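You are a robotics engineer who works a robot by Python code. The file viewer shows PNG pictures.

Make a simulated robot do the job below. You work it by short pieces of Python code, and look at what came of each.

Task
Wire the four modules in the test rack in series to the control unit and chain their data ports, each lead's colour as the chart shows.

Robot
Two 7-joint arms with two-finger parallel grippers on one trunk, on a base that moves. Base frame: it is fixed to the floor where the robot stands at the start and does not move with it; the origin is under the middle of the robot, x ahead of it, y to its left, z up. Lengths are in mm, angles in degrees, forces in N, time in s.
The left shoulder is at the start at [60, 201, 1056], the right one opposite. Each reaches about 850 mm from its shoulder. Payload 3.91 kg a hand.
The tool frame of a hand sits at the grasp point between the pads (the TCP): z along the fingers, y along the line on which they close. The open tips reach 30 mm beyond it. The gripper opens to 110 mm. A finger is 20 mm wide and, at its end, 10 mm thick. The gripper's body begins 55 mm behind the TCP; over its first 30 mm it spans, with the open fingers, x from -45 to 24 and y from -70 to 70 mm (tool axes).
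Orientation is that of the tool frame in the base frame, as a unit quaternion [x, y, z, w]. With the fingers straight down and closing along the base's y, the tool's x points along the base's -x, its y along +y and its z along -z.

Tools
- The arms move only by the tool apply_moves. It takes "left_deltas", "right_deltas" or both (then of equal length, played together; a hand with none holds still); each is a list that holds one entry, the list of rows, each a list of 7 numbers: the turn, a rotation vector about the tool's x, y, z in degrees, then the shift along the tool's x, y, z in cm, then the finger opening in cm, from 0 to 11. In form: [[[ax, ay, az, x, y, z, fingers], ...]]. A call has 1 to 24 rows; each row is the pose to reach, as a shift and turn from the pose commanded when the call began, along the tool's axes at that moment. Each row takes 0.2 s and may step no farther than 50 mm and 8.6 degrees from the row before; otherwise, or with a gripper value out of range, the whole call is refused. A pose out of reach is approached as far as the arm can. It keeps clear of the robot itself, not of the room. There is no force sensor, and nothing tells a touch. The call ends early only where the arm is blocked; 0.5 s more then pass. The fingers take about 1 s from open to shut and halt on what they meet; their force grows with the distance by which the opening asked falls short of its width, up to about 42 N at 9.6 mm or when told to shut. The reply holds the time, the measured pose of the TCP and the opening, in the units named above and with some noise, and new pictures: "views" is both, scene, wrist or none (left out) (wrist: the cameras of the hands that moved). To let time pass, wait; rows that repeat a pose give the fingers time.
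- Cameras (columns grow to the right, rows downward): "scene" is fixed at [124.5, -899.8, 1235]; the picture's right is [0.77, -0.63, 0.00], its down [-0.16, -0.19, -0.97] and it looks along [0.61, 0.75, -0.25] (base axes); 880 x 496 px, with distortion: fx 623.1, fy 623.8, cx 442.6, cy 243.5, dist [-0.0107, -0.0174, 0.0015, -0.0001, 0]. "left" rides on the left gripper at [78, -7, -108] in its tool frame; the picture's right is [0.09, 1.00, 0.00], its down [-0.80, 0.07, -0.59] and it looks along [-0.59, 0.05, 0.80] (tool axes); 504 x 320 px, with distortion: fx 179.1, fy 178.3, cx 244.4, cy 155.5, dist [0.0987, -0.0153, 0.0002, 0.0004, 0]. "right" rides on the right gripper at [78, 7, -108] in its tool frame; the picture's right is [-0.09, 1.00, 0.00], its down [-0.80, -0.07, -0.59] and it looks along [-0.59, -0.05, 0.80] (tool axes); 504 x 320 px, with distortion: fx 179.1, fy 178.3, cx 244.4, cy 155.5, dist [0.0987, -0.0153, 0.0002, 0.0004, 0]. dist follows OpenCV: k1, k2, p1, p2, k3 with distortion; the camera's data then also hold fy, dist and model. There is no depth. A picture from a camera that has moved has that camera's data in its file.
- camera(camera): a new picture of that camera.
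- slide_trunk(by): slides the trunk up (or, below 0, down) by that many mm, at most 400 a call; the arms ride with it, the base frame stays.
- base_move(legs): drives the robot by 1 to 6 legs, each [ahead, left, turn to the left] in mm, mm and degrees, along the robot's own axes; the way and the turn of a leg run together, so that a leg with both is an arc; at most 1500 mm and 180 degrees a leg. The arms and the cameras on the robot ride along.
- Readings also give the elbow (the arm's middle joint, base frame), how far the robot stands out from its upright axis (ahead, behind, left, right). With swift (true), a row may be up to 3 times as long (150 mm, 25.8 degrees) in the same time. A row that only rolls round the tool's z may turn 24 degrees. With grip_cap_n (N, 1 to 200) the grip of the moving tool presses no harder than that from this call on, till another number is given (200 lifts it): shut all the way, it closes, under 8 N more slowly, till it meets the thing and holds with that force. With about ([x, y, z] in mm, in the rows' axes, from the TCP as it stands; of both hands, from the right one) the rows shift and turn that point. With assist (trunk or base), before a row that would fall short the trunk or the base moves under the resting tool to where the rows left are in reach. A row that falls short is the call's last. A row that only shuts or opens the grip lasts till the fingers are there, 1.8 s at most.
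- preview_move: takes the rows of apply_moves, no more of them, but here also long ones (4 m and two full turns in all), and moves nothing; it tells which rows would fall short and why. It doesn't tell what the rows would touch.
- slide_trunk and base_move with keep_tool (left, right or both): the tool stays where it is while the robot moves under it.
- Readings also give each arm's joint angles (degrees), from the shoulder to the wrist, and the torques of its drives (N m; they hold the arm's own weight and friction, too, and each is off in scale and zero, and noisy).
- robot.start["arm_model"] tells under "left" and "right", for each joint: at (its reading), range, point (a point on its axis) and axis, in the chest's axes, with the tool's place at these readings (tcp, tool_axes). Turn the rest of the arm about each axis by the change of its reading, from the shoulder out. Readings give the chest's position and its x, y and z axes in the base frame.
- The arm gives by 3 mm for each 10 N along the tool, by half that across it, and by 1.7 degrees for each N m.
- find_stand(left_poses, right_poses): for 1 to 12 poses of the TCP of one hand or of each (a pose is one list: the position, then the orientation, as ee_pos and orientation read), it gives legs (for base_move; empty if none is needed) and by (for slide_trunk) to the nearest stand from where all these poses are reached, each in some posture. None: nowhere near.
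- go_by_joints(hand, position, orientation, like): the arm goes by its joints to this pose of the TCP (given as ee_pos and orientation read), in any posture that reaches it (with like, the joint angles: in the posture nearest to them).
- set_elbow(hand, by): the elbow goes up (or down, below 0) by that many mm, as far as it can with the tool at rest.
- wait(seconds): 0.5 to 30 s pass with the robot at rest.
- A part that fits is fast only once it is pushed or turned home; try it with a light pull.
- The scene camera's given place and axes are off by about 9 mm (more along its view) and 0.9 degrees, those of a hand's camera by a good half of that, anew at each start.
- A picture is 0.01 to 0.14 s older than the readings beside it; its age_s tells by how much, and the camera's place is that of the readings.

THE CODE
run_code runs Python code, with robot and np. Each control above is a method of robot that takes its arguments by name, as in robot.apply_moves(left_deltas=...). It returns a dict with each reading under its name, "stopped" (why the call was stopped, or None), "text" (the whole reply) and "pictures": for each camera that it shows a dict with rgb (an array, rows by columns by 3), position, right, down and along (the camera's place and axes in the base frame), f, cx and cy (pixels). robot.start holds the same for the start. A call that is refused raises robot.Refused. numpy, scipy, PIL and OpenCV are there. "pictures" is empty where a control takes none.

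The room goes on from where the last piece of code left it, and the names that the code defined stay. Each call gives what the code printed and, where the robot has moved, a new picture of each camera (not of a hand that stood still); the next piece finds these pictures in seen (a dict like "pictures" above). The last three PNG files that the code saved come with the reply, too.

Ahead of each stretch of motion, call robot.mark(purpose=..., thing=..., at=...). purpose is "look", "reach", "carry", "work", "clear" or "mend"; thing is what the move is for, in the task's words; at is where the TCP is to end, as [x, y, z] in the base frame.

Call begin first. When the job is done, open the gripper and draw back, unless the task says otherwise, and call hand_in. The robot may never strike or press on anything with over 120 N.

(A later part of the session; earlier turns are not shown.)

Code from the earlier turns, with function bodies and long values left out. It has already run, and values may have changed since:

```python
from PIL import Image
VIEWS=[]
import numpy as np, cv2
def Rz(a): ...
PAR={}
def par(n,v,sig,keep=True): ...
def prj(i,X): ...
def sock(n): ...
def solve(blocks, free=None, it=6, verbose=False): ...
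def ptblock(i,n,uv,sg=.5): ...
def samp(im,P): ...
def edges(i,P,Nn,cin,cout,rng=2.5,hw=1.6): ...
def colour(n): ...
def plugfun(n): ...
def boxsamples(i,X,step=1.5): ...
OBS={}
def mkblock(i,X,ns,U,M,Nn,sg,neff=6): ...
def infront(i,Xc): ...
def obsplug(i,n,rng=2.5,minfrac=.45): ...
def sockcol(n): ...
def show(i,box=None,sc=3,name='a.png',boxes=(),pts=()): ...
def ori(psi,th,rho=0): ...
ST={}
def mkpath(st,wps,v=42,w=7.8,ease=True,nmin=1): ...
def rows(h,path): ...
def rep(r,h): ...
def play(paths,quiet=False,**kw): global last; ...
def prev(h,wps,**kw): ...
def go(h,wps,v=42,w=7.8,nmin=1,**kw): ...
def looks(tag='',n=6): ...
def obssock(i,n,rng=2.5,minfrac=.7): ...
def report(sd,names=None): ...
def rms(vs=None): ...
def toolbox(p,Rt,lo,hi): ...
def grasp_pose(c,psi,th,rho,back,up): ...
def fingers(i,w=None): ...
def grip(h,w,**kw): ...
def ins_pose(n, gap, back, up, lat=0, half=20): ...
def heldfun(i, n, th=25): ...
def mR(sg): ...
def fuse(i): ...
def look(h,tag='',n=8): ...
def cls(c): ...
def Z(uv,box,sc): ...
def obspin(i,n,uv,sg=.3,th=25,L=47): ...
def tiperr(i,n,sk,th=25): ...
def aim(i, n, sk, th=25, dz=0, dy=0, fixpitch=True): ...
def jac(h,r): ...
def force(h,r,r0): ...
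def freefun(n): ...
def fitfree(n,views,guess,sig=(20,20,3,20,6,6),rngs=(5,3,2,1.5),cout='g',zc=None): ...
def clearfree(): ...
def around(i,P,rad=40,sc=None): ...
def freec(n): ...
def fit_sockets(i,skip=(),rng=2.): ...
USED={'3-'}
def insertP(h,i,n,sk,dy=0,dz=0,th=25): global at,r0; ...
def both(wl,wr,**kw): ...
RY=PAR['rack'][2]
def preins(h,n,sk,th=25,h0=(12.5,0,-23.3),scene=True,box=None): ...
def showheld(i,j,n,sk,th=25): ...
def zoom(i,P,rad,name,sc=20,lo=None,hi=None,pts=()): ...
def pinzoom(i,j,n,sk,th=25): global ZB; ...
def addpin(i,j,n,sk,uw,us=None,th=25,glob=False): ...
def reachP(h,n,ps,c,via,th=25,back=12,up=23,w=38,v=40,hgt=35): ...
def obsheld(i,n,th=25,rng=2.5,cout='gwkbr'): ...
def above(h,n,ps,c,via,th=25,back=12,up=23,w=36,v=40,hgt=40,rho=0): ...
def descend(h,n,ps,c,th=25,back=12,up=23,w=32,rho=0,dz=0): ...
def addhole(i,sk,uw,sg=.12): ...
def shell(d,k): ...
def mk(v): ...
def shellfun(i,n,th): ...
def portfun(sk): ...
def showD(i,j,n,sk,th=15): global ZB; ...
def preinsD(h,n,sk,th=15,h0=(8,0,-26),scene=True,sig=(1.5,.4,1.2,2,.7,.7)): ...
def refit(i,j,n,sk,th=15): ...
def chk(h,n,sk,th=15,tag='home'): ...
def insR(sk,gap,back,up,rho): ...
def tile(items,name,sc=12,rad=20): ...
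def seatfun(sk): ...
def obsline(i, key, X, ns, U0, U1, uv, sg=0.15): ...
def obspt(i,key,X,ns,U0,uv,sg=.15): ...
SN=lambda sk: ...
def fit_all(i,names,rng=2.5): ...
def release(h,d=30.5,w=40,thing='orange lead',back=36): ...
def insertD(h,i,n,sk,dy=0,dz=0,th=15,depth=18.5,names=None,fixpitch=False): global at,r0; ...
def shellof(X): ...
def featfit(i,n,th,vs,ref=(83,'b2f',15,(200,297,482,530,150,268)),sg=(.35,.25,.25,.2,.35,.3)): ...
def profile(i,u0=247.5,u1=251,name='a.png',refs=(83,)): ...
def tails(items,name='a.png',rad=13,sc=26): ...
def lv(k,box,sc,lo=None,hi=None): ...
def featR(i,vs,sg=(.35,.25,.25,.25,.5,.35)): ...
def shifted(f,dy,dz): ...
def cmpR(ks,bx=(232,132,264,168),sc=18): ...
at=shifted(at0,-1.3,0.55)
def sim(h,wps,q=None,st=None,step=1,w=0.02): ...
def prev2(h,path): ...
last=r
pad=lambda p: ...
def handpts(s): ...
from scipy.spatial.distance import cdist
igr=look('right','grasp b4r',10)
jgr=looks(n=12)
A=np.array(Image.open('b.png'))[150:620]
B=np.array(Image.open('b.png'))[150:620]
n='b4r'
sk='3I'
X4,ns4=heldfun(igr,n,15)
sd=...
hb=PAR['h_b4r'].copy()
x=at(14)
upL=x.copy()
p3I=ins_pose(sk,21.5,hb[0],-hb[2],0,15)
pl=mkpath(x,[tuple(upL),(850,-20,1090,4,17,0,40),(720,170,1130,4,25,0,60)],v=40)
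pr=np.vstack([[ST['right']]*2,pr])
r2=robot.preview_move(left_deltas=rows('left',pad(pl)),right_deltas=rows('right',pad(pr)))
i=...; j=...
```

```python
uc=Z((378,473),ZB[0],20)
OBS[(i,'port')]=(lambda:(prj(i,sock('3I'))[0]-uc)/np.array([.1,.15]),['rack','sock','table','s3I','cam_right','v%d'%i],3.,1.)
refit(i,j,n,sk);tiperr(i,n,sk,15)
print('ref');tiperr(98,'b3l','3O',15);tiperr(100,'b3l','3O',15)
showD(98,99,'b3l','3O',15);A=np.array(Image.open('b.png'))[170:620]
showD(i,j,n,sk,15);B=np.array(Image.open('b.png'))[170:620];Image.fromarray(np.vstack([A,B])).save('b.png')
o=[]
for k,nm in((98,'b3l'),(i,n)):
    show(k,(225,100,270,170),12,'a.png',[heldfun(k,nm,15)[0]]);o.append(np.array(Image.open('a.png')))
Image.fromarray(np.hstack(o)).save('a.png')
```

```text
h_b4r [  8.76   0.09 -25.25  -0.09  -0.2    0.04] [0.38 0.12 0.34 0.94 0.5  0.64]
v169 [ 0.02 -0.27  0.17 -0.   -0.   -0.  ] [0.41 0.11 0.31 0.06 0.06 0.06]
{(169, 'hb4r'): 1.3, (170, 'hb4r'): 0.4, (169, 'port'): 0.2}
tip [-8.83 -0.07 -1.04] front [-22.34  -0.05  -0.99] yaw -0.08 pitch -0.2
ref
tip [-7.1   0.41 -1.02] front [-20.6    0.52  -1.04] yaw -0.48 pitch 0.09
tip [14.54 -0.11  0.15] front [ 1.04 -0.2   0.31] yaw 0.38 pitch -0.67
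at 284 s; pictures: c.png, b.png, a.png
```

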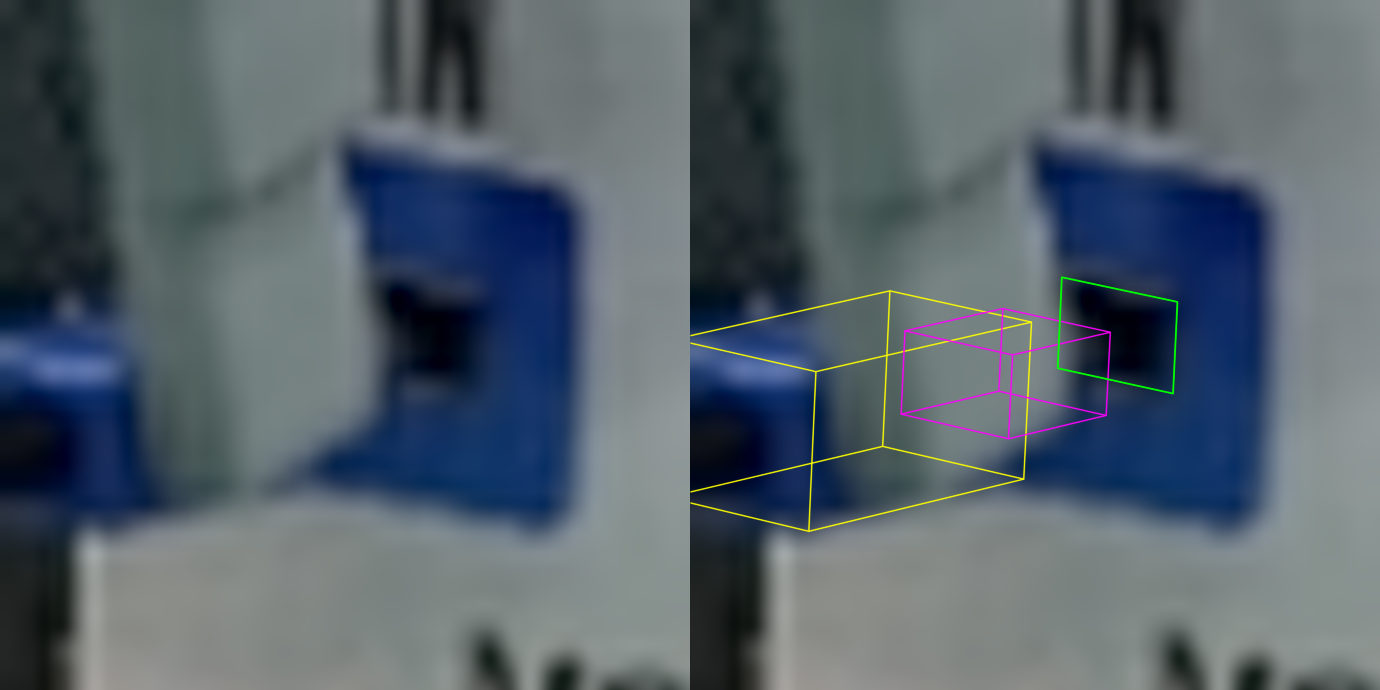

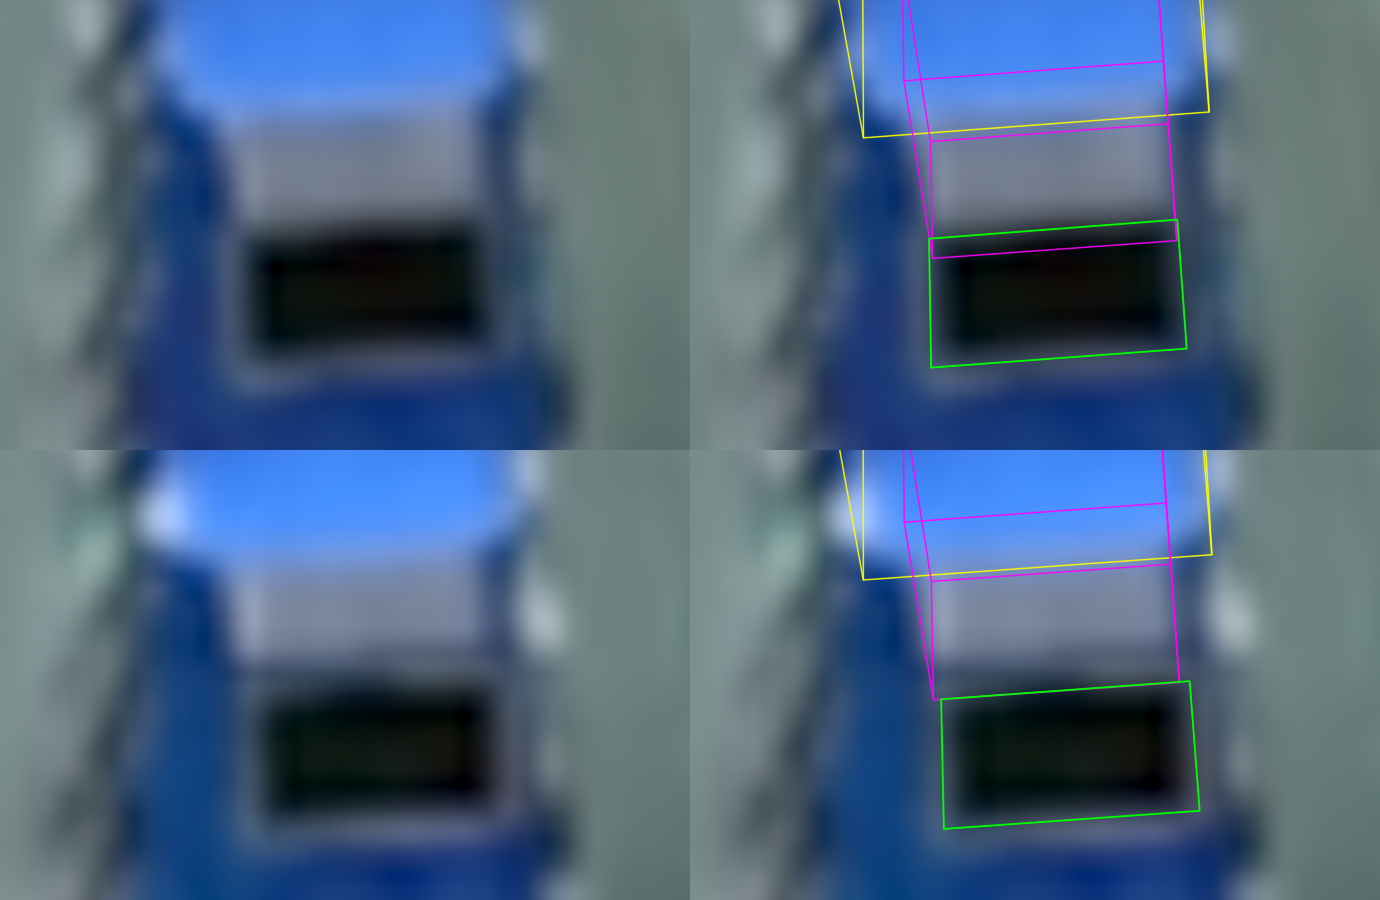

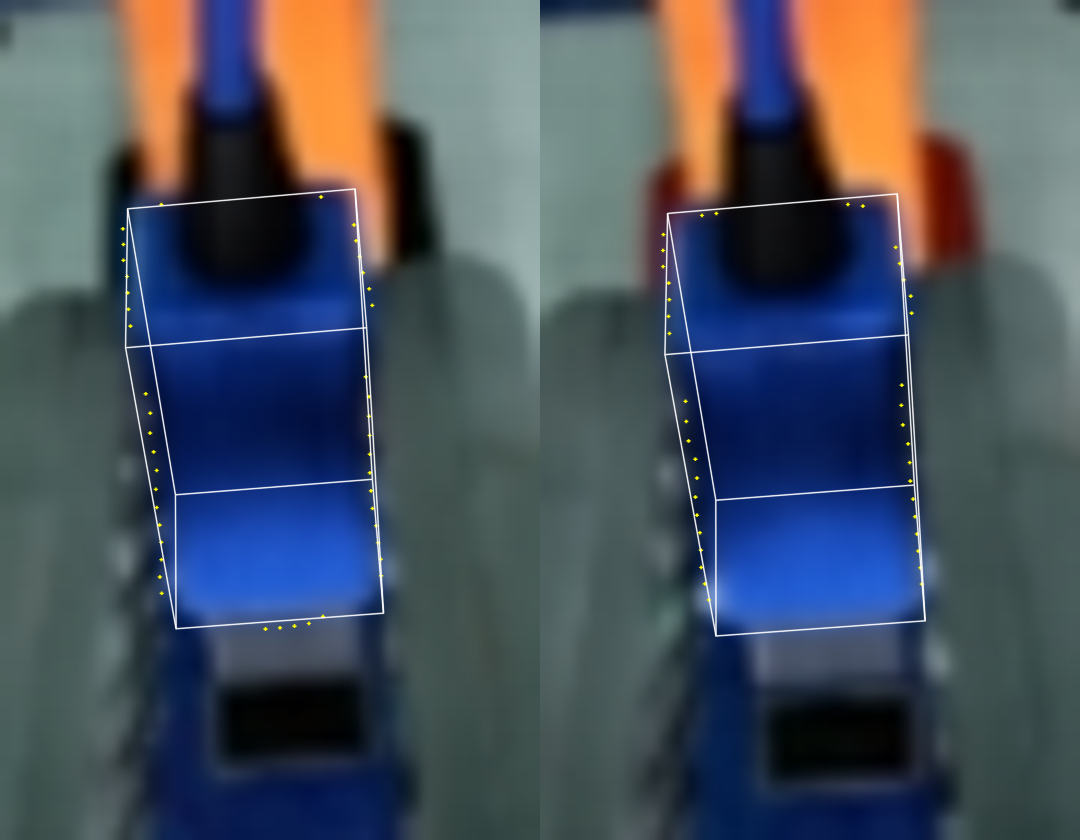

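```python
insertD('right',i,n,sk,dy=0.2,dz=0.3,depth=18.5)
```

```text
tip [-8.83 -0.07 -1.04] front [-22.34  -0.05  -0.99] yaw -0.08 pitch -0.2
F entry [2.16 0.41 1.22]
right t 285.7 pos [ 917.1 -172.6 1007.1] err [-4.23  0.03 -1.91] rot [-0.15  1.16  0.02] w 14.4 q [-23.6, 54.4, -15.0, 54.8, -11.7, 63.3, 16.8] tq [-5.27, -18.39, 0.36, -10.74, -0.34, -2.92, -0.05] stop None
F [12.6   1.78  2.37]
171 []
{(171, 'hb4r'): 1.7}
tip [14.35  0.32 -0.16] front [0.85 0.34 0.06] yaw -0.11 pitch -0.96
at 286 s; pictures: scene, right, b.png, c.png
```

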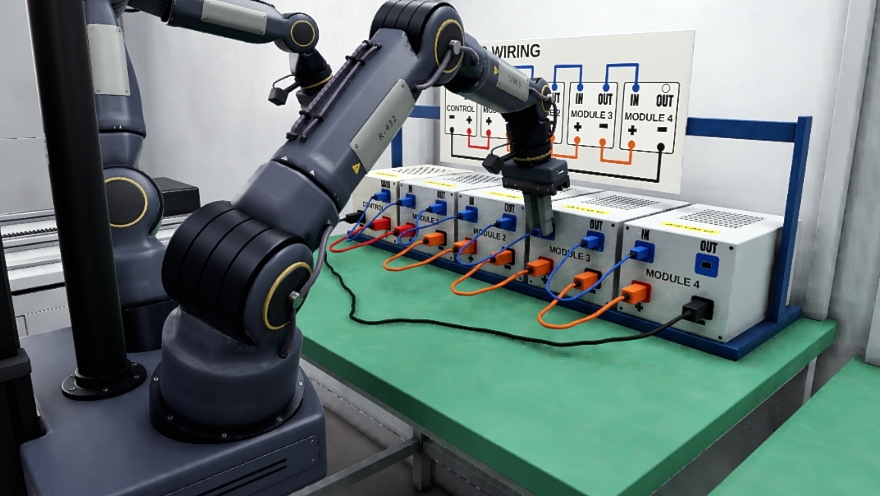

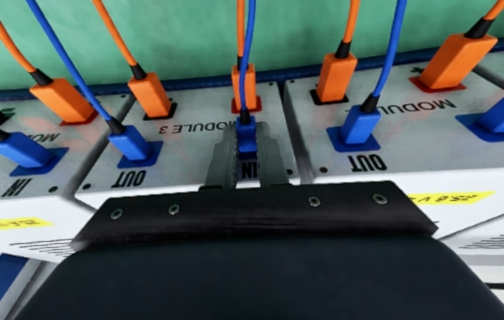

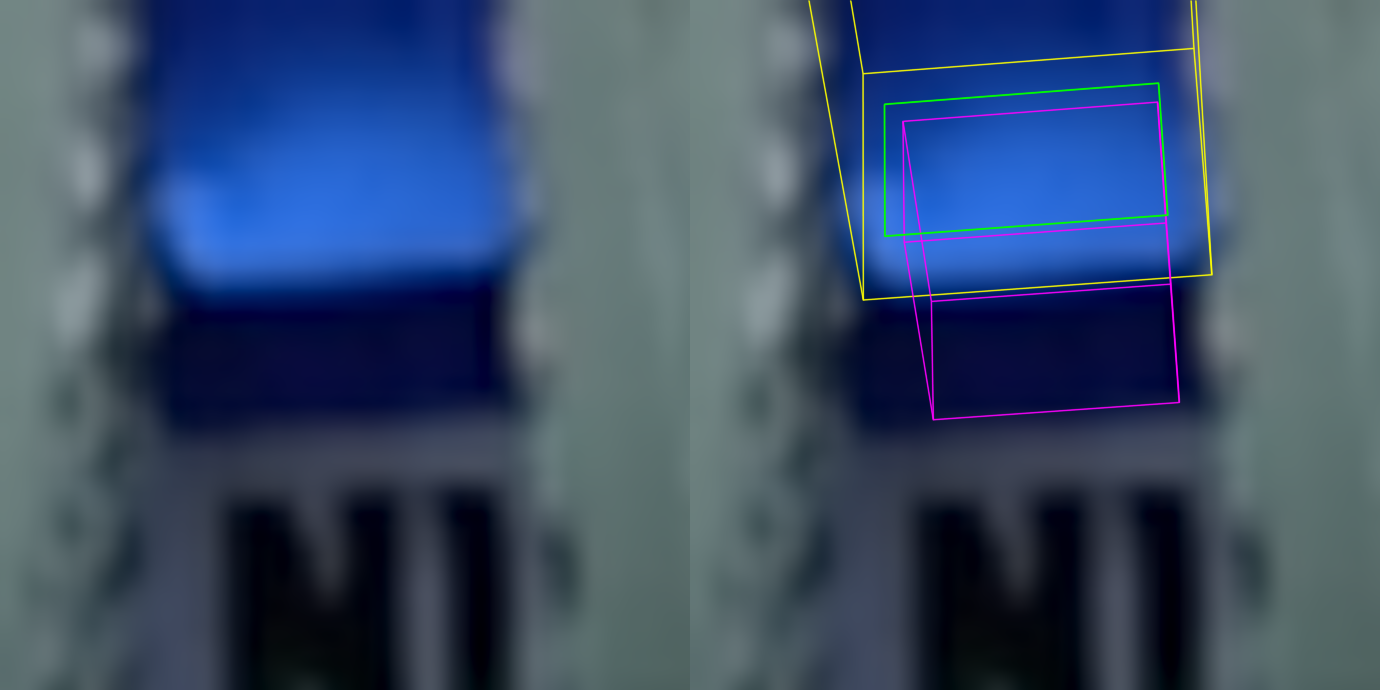

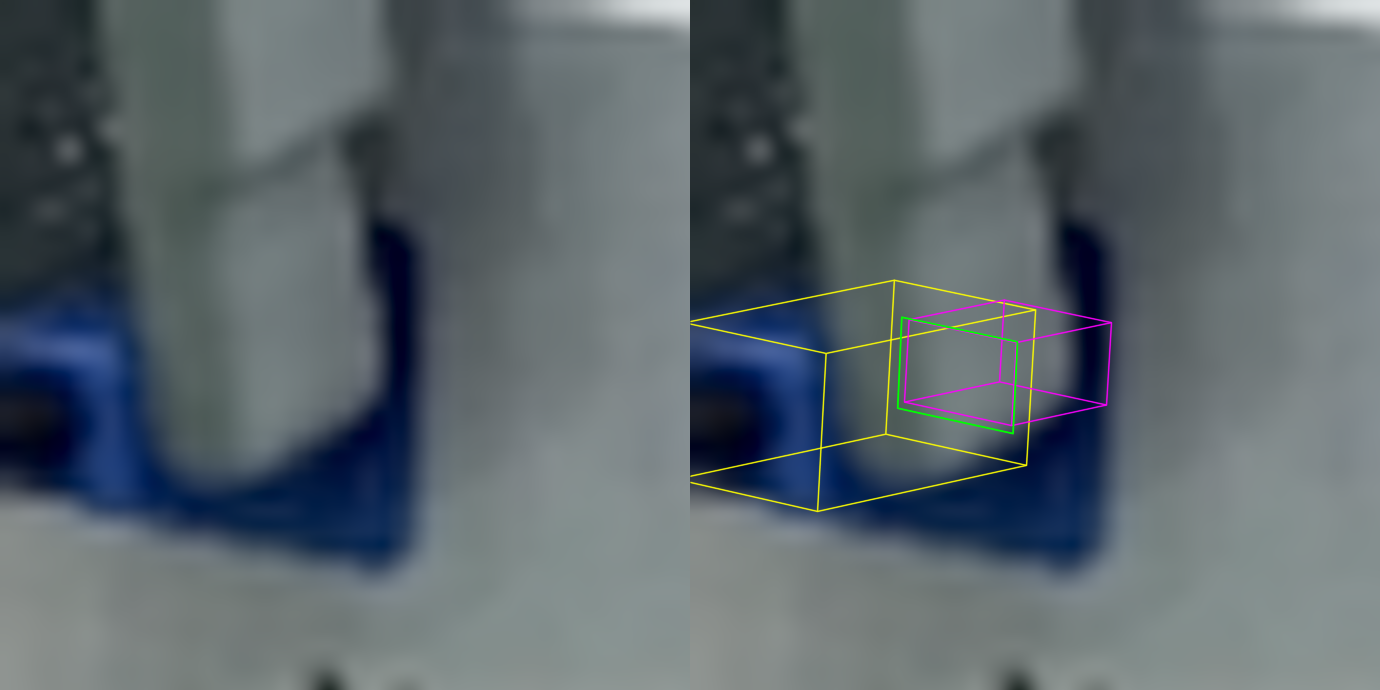

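```python
upR=release('right',14,30,'blue lead',36)
W=[upR,(850,-210,1085,4,18,0,40),(770,-270,1105,4,25,0,60)]
robot.mark(purpose='clear',thing='blue lead',at=[770.,-270.,1105.])
go('right',W,v=38)
ir=look('right','final',14);il=look('left','final',14);js=looks(n=16)
print(fit_sockets(ir,USED),sorted(USED),len(USED))
BX=[seatfun(s)[0] for s in USED]
show(js,(330,175,560,300),6,'a.png',BX);show(js,(480,195,740,345),5.4,'b.png',BX);show(js,(430,25,700,190),5,'c.png')
```

```text
right t 288.3 pos [ 771.  -268.3 1106.6] err [1.  1.7 1.6] rot [-0.08 -0.07  0.09] w 59.9 q [-34.9, 15.0, -21.1, 97.7, -24.8, 50.3, 23.1] tq [-2.56, -6.18, 1.77, -6.89, -0.03, -0.32, -0.06] stop None
['4O'] ['1+', '1-', '1I', '1O', '2+', '2-', '2I', '2O', '3+', '3-', '3I', '3O', '4+', '4-', '4I', 'C+', 'C-', 'CD'] 18
at 288 s; pictures: scene, right, a.png, b.png, c.png
```

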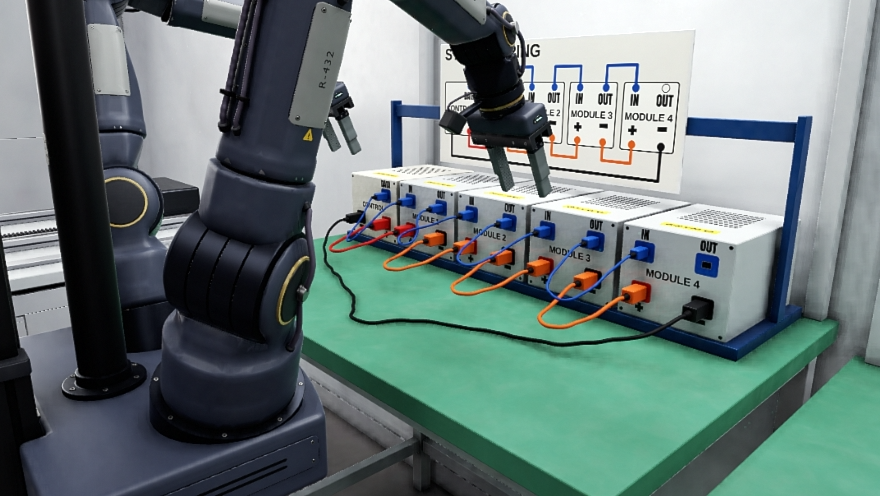

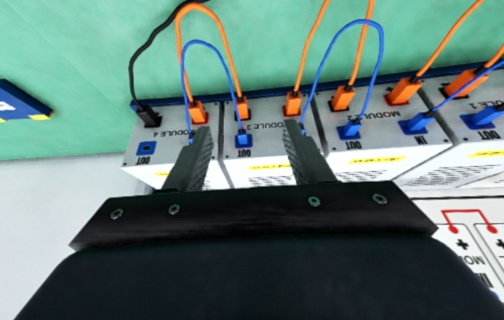

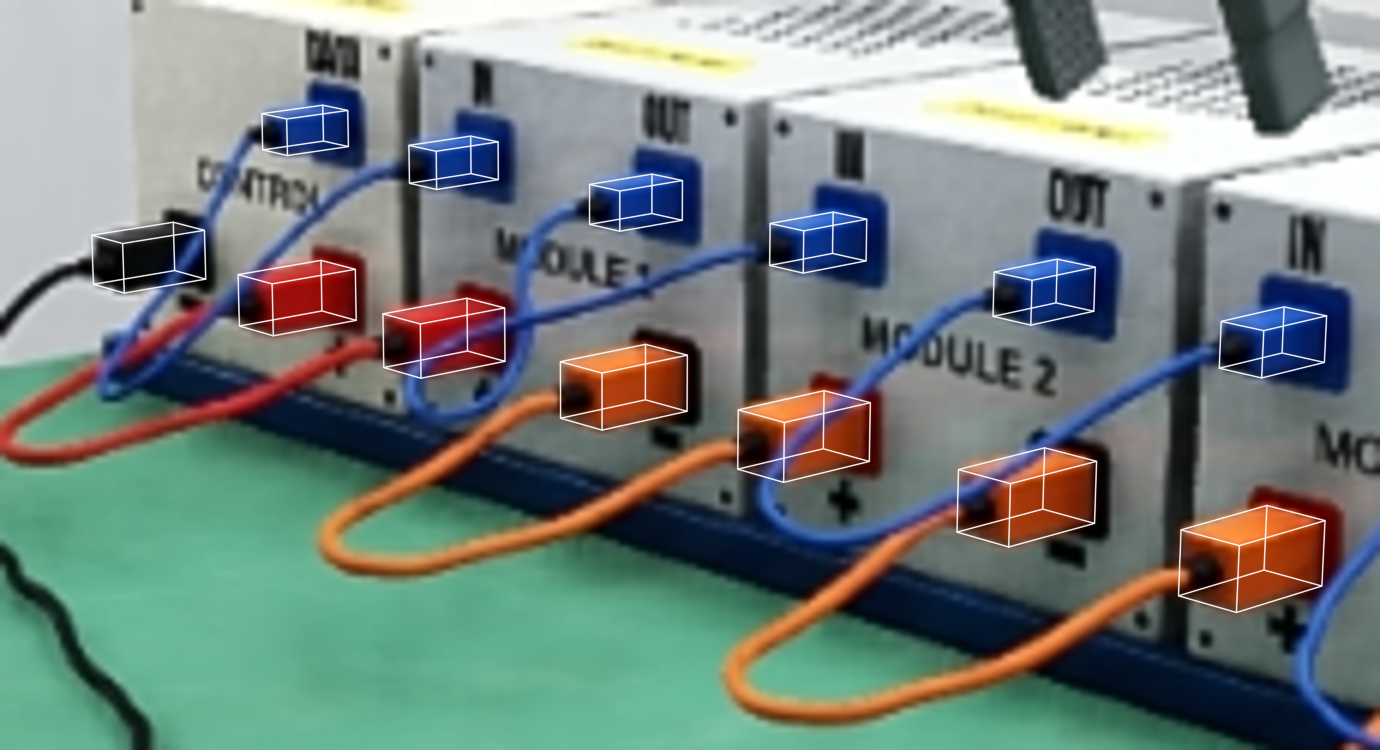

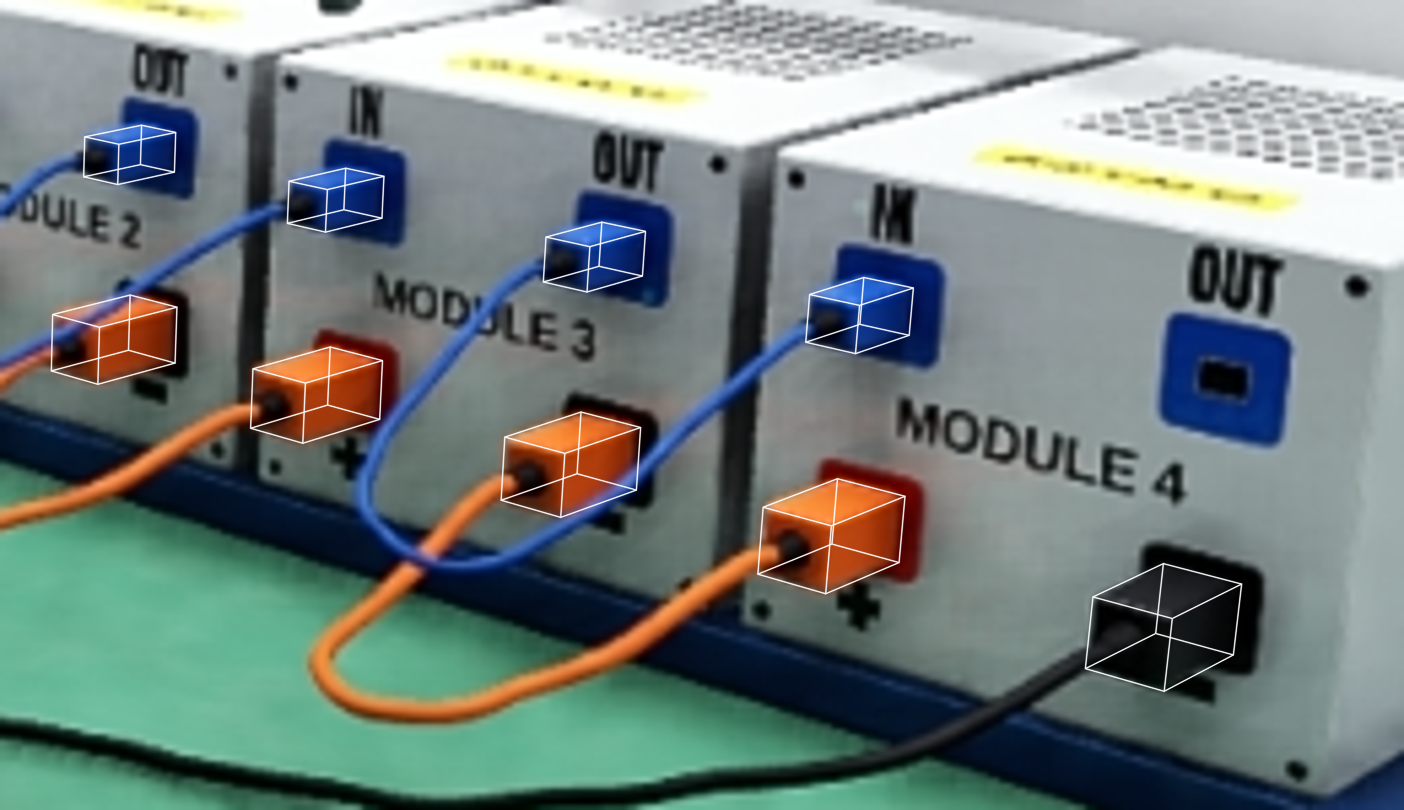

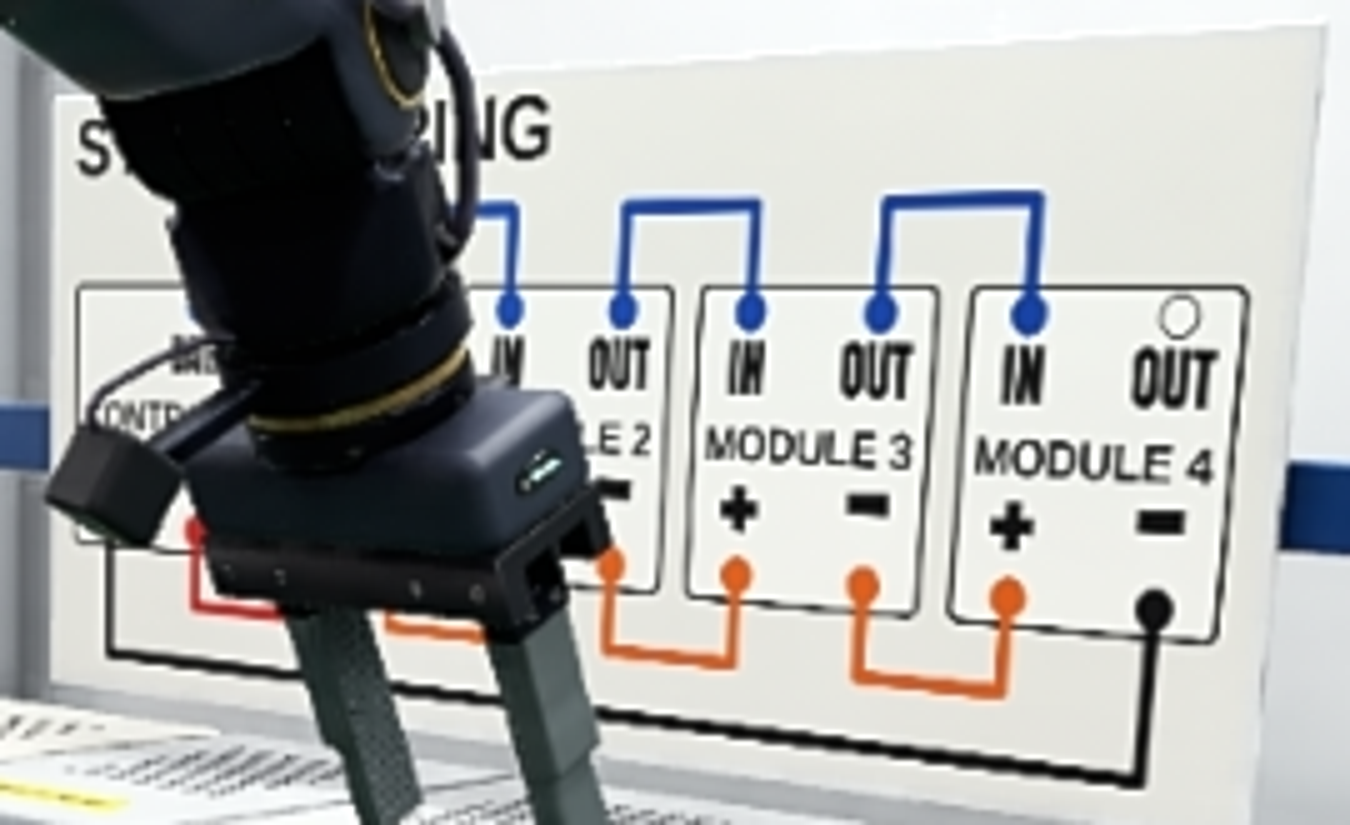

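```python
COL={'C+':'r','1+':'r','C-':'k','4-':'k'}
for s in sorted(USED):
    col=COL.get(s,'o' if s[1] in '+-' else 'b');X0,ns=seatfun(s);par('gap',[0.,0.,0.],[5,.4,.4],keep=False)
    X=lambda U,X0=X0:X0(U)+Rz(RY)@(PAR['gap']*[-1,1,1]);cnt=0
    for rg in(2,1.5):
        bl=[]
        for k in(js,):
            U,Nn=boxsamples(k,X);keep=U[:,0]<.3;U=U[keep];Nn=Nn[keep]
            M,ok=edges(k,prj(k,X(U)),Nn,col,[c for c in 'wxg' if c!=col],rg)
            if ok.sum()>3: bl.append(mkblock(k,X,ns+['gap'],U[ok],M[ok],Nn[ok],.3,8));cnt=ok.sum()
        if bl: sd=solve(bl,free=['gap'],it=4)
    print(s,col,'stand-off %.1f +- %.1f mm'%(PAR['gap'][0],sd['gap'][0]),cnt)
A=robot.start['pictures']['scene']['rgb'];B=VIEWS[js]['rgb']
Image.fromarray(np.vstack([A,B])).save('a.png');print(last['left_width'],last['right_width'])
```

```text
1+ r stand-off -0.4 +- 0.9 mm 20
1- o stand-off -0.5 +- 0.9 mm 22
1I b stand-off -6.1 +- 0.9 mm 13
1O b stand-off -4.7 +- 0.9 mm 14
2+ o stand-off -0.3 +- 0.9 mm 18
2- o stand-off 1.4 +- 1.2 mm 16
2I b stand-off -0.3 +- 1.0 mm 12
2O b stand-off -1.4 +- 0.8 mm 9
3+ o stand-off 0.7 +- 0.9 mm 25
3- o stand-off 0.7 +- 0.7 mm 20
3I b stand-off -0.7 +- 0.9 mm 10
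3O b stand-off -0.3 +- 0.9 mm 11
4+ o stand-off -0.3 +- 0.8 mm 29
4- k stand-off -0.5 +- 0.8 mm 22
4I b stand-off 0.5 +- 0.9 mm 13
C+ r stand-off 0.3 +- 1.9 mm 19
C- k stand-off -0.6 +- 0.8 mm 20
CD b stand-off -6.1 +- 0.8 mm 13
59.9 59.9
at 288 s; pictures: a.png
```

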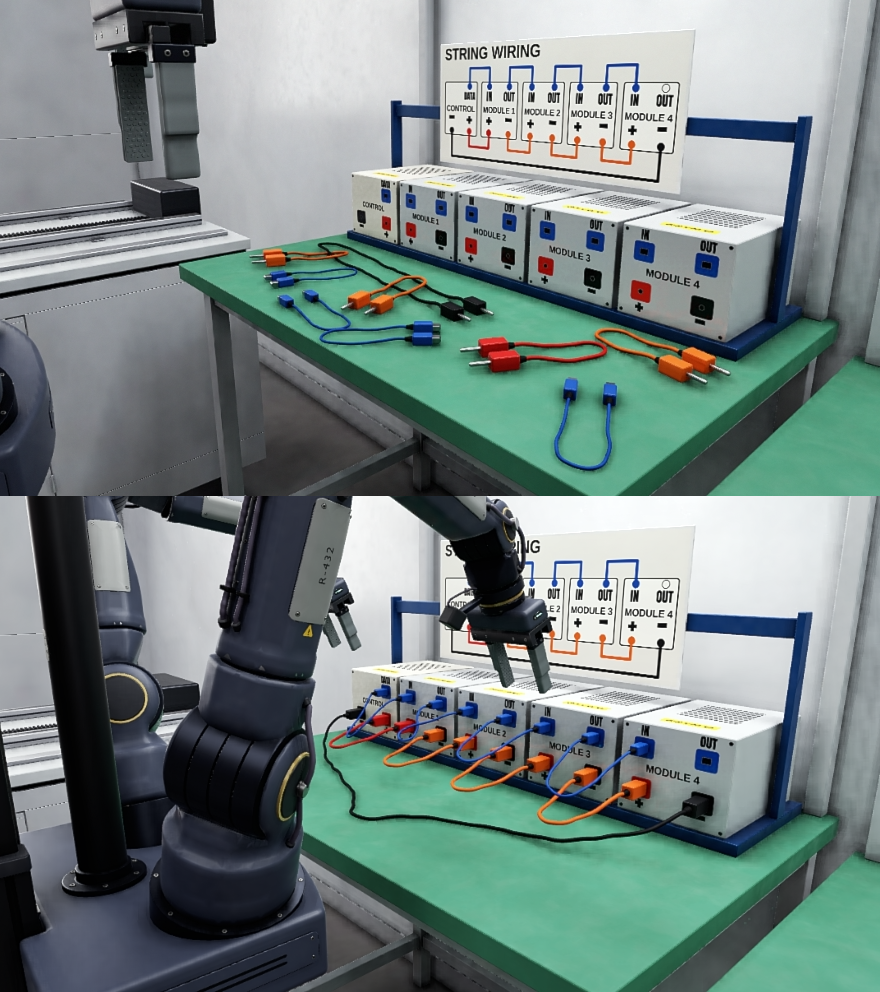

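```python
def tile2(k,s,rad,sc):
    u=prj(k,sock(s)-Rz(RY)@np.array([15,0,0]))[0];b=(int(u[0]-rad),int(u[1]-rad),int(u[0]-rad)+2*rad,int(u[1]-rad)+2*rad)
    show(k,b,sc,'t.png',[seatfun(s)[0]]);return np.array(Image.open('t.png'))
row1=np.hstack([tile2(js,s,14,12) for s in('CD','1I','1O','2I')])
row2=np.hstack([tile2(k,s,28,6) for k,s in((144,'CD'),(il,'1I'),(120,'1O'),(il,'2I'))]) if VIEWS[144]['cam']=='left' else None
if row2 is None:
    row2=np.hstack([tile2(k,s,28,6) for k,s in((132,'CD'),(il,'1I'),(120,'1O'),(il,'2I'))])
print([(k,VIEWS[k]['cam']) for k in(120,132,144,il)])
Image.fromarray(np.vstack([row1,row2])).save('a.png')
```

```text
[(120, 'left'), (132, 'left'), (144, 'scene'), (174, 'left')]
at 288 s; pictures: t.png, a.png
```

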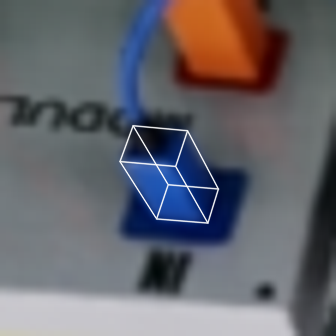

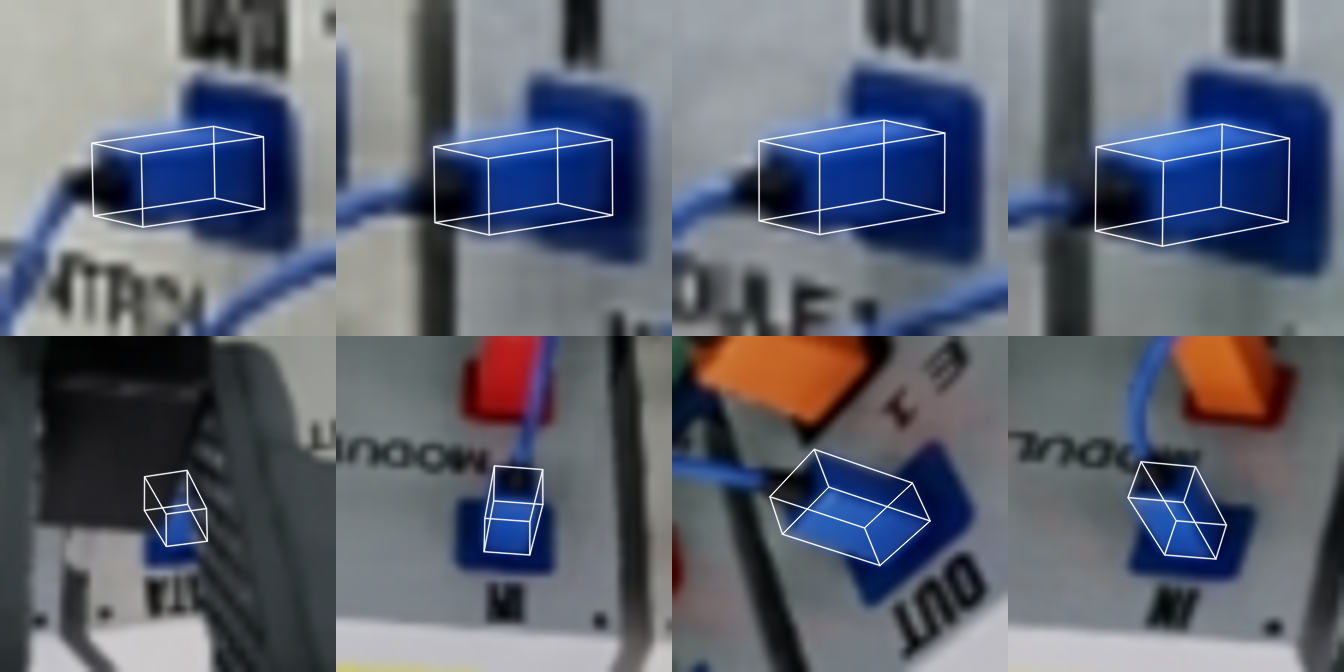

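Request:
hand_in()

```text
Handed in.
```

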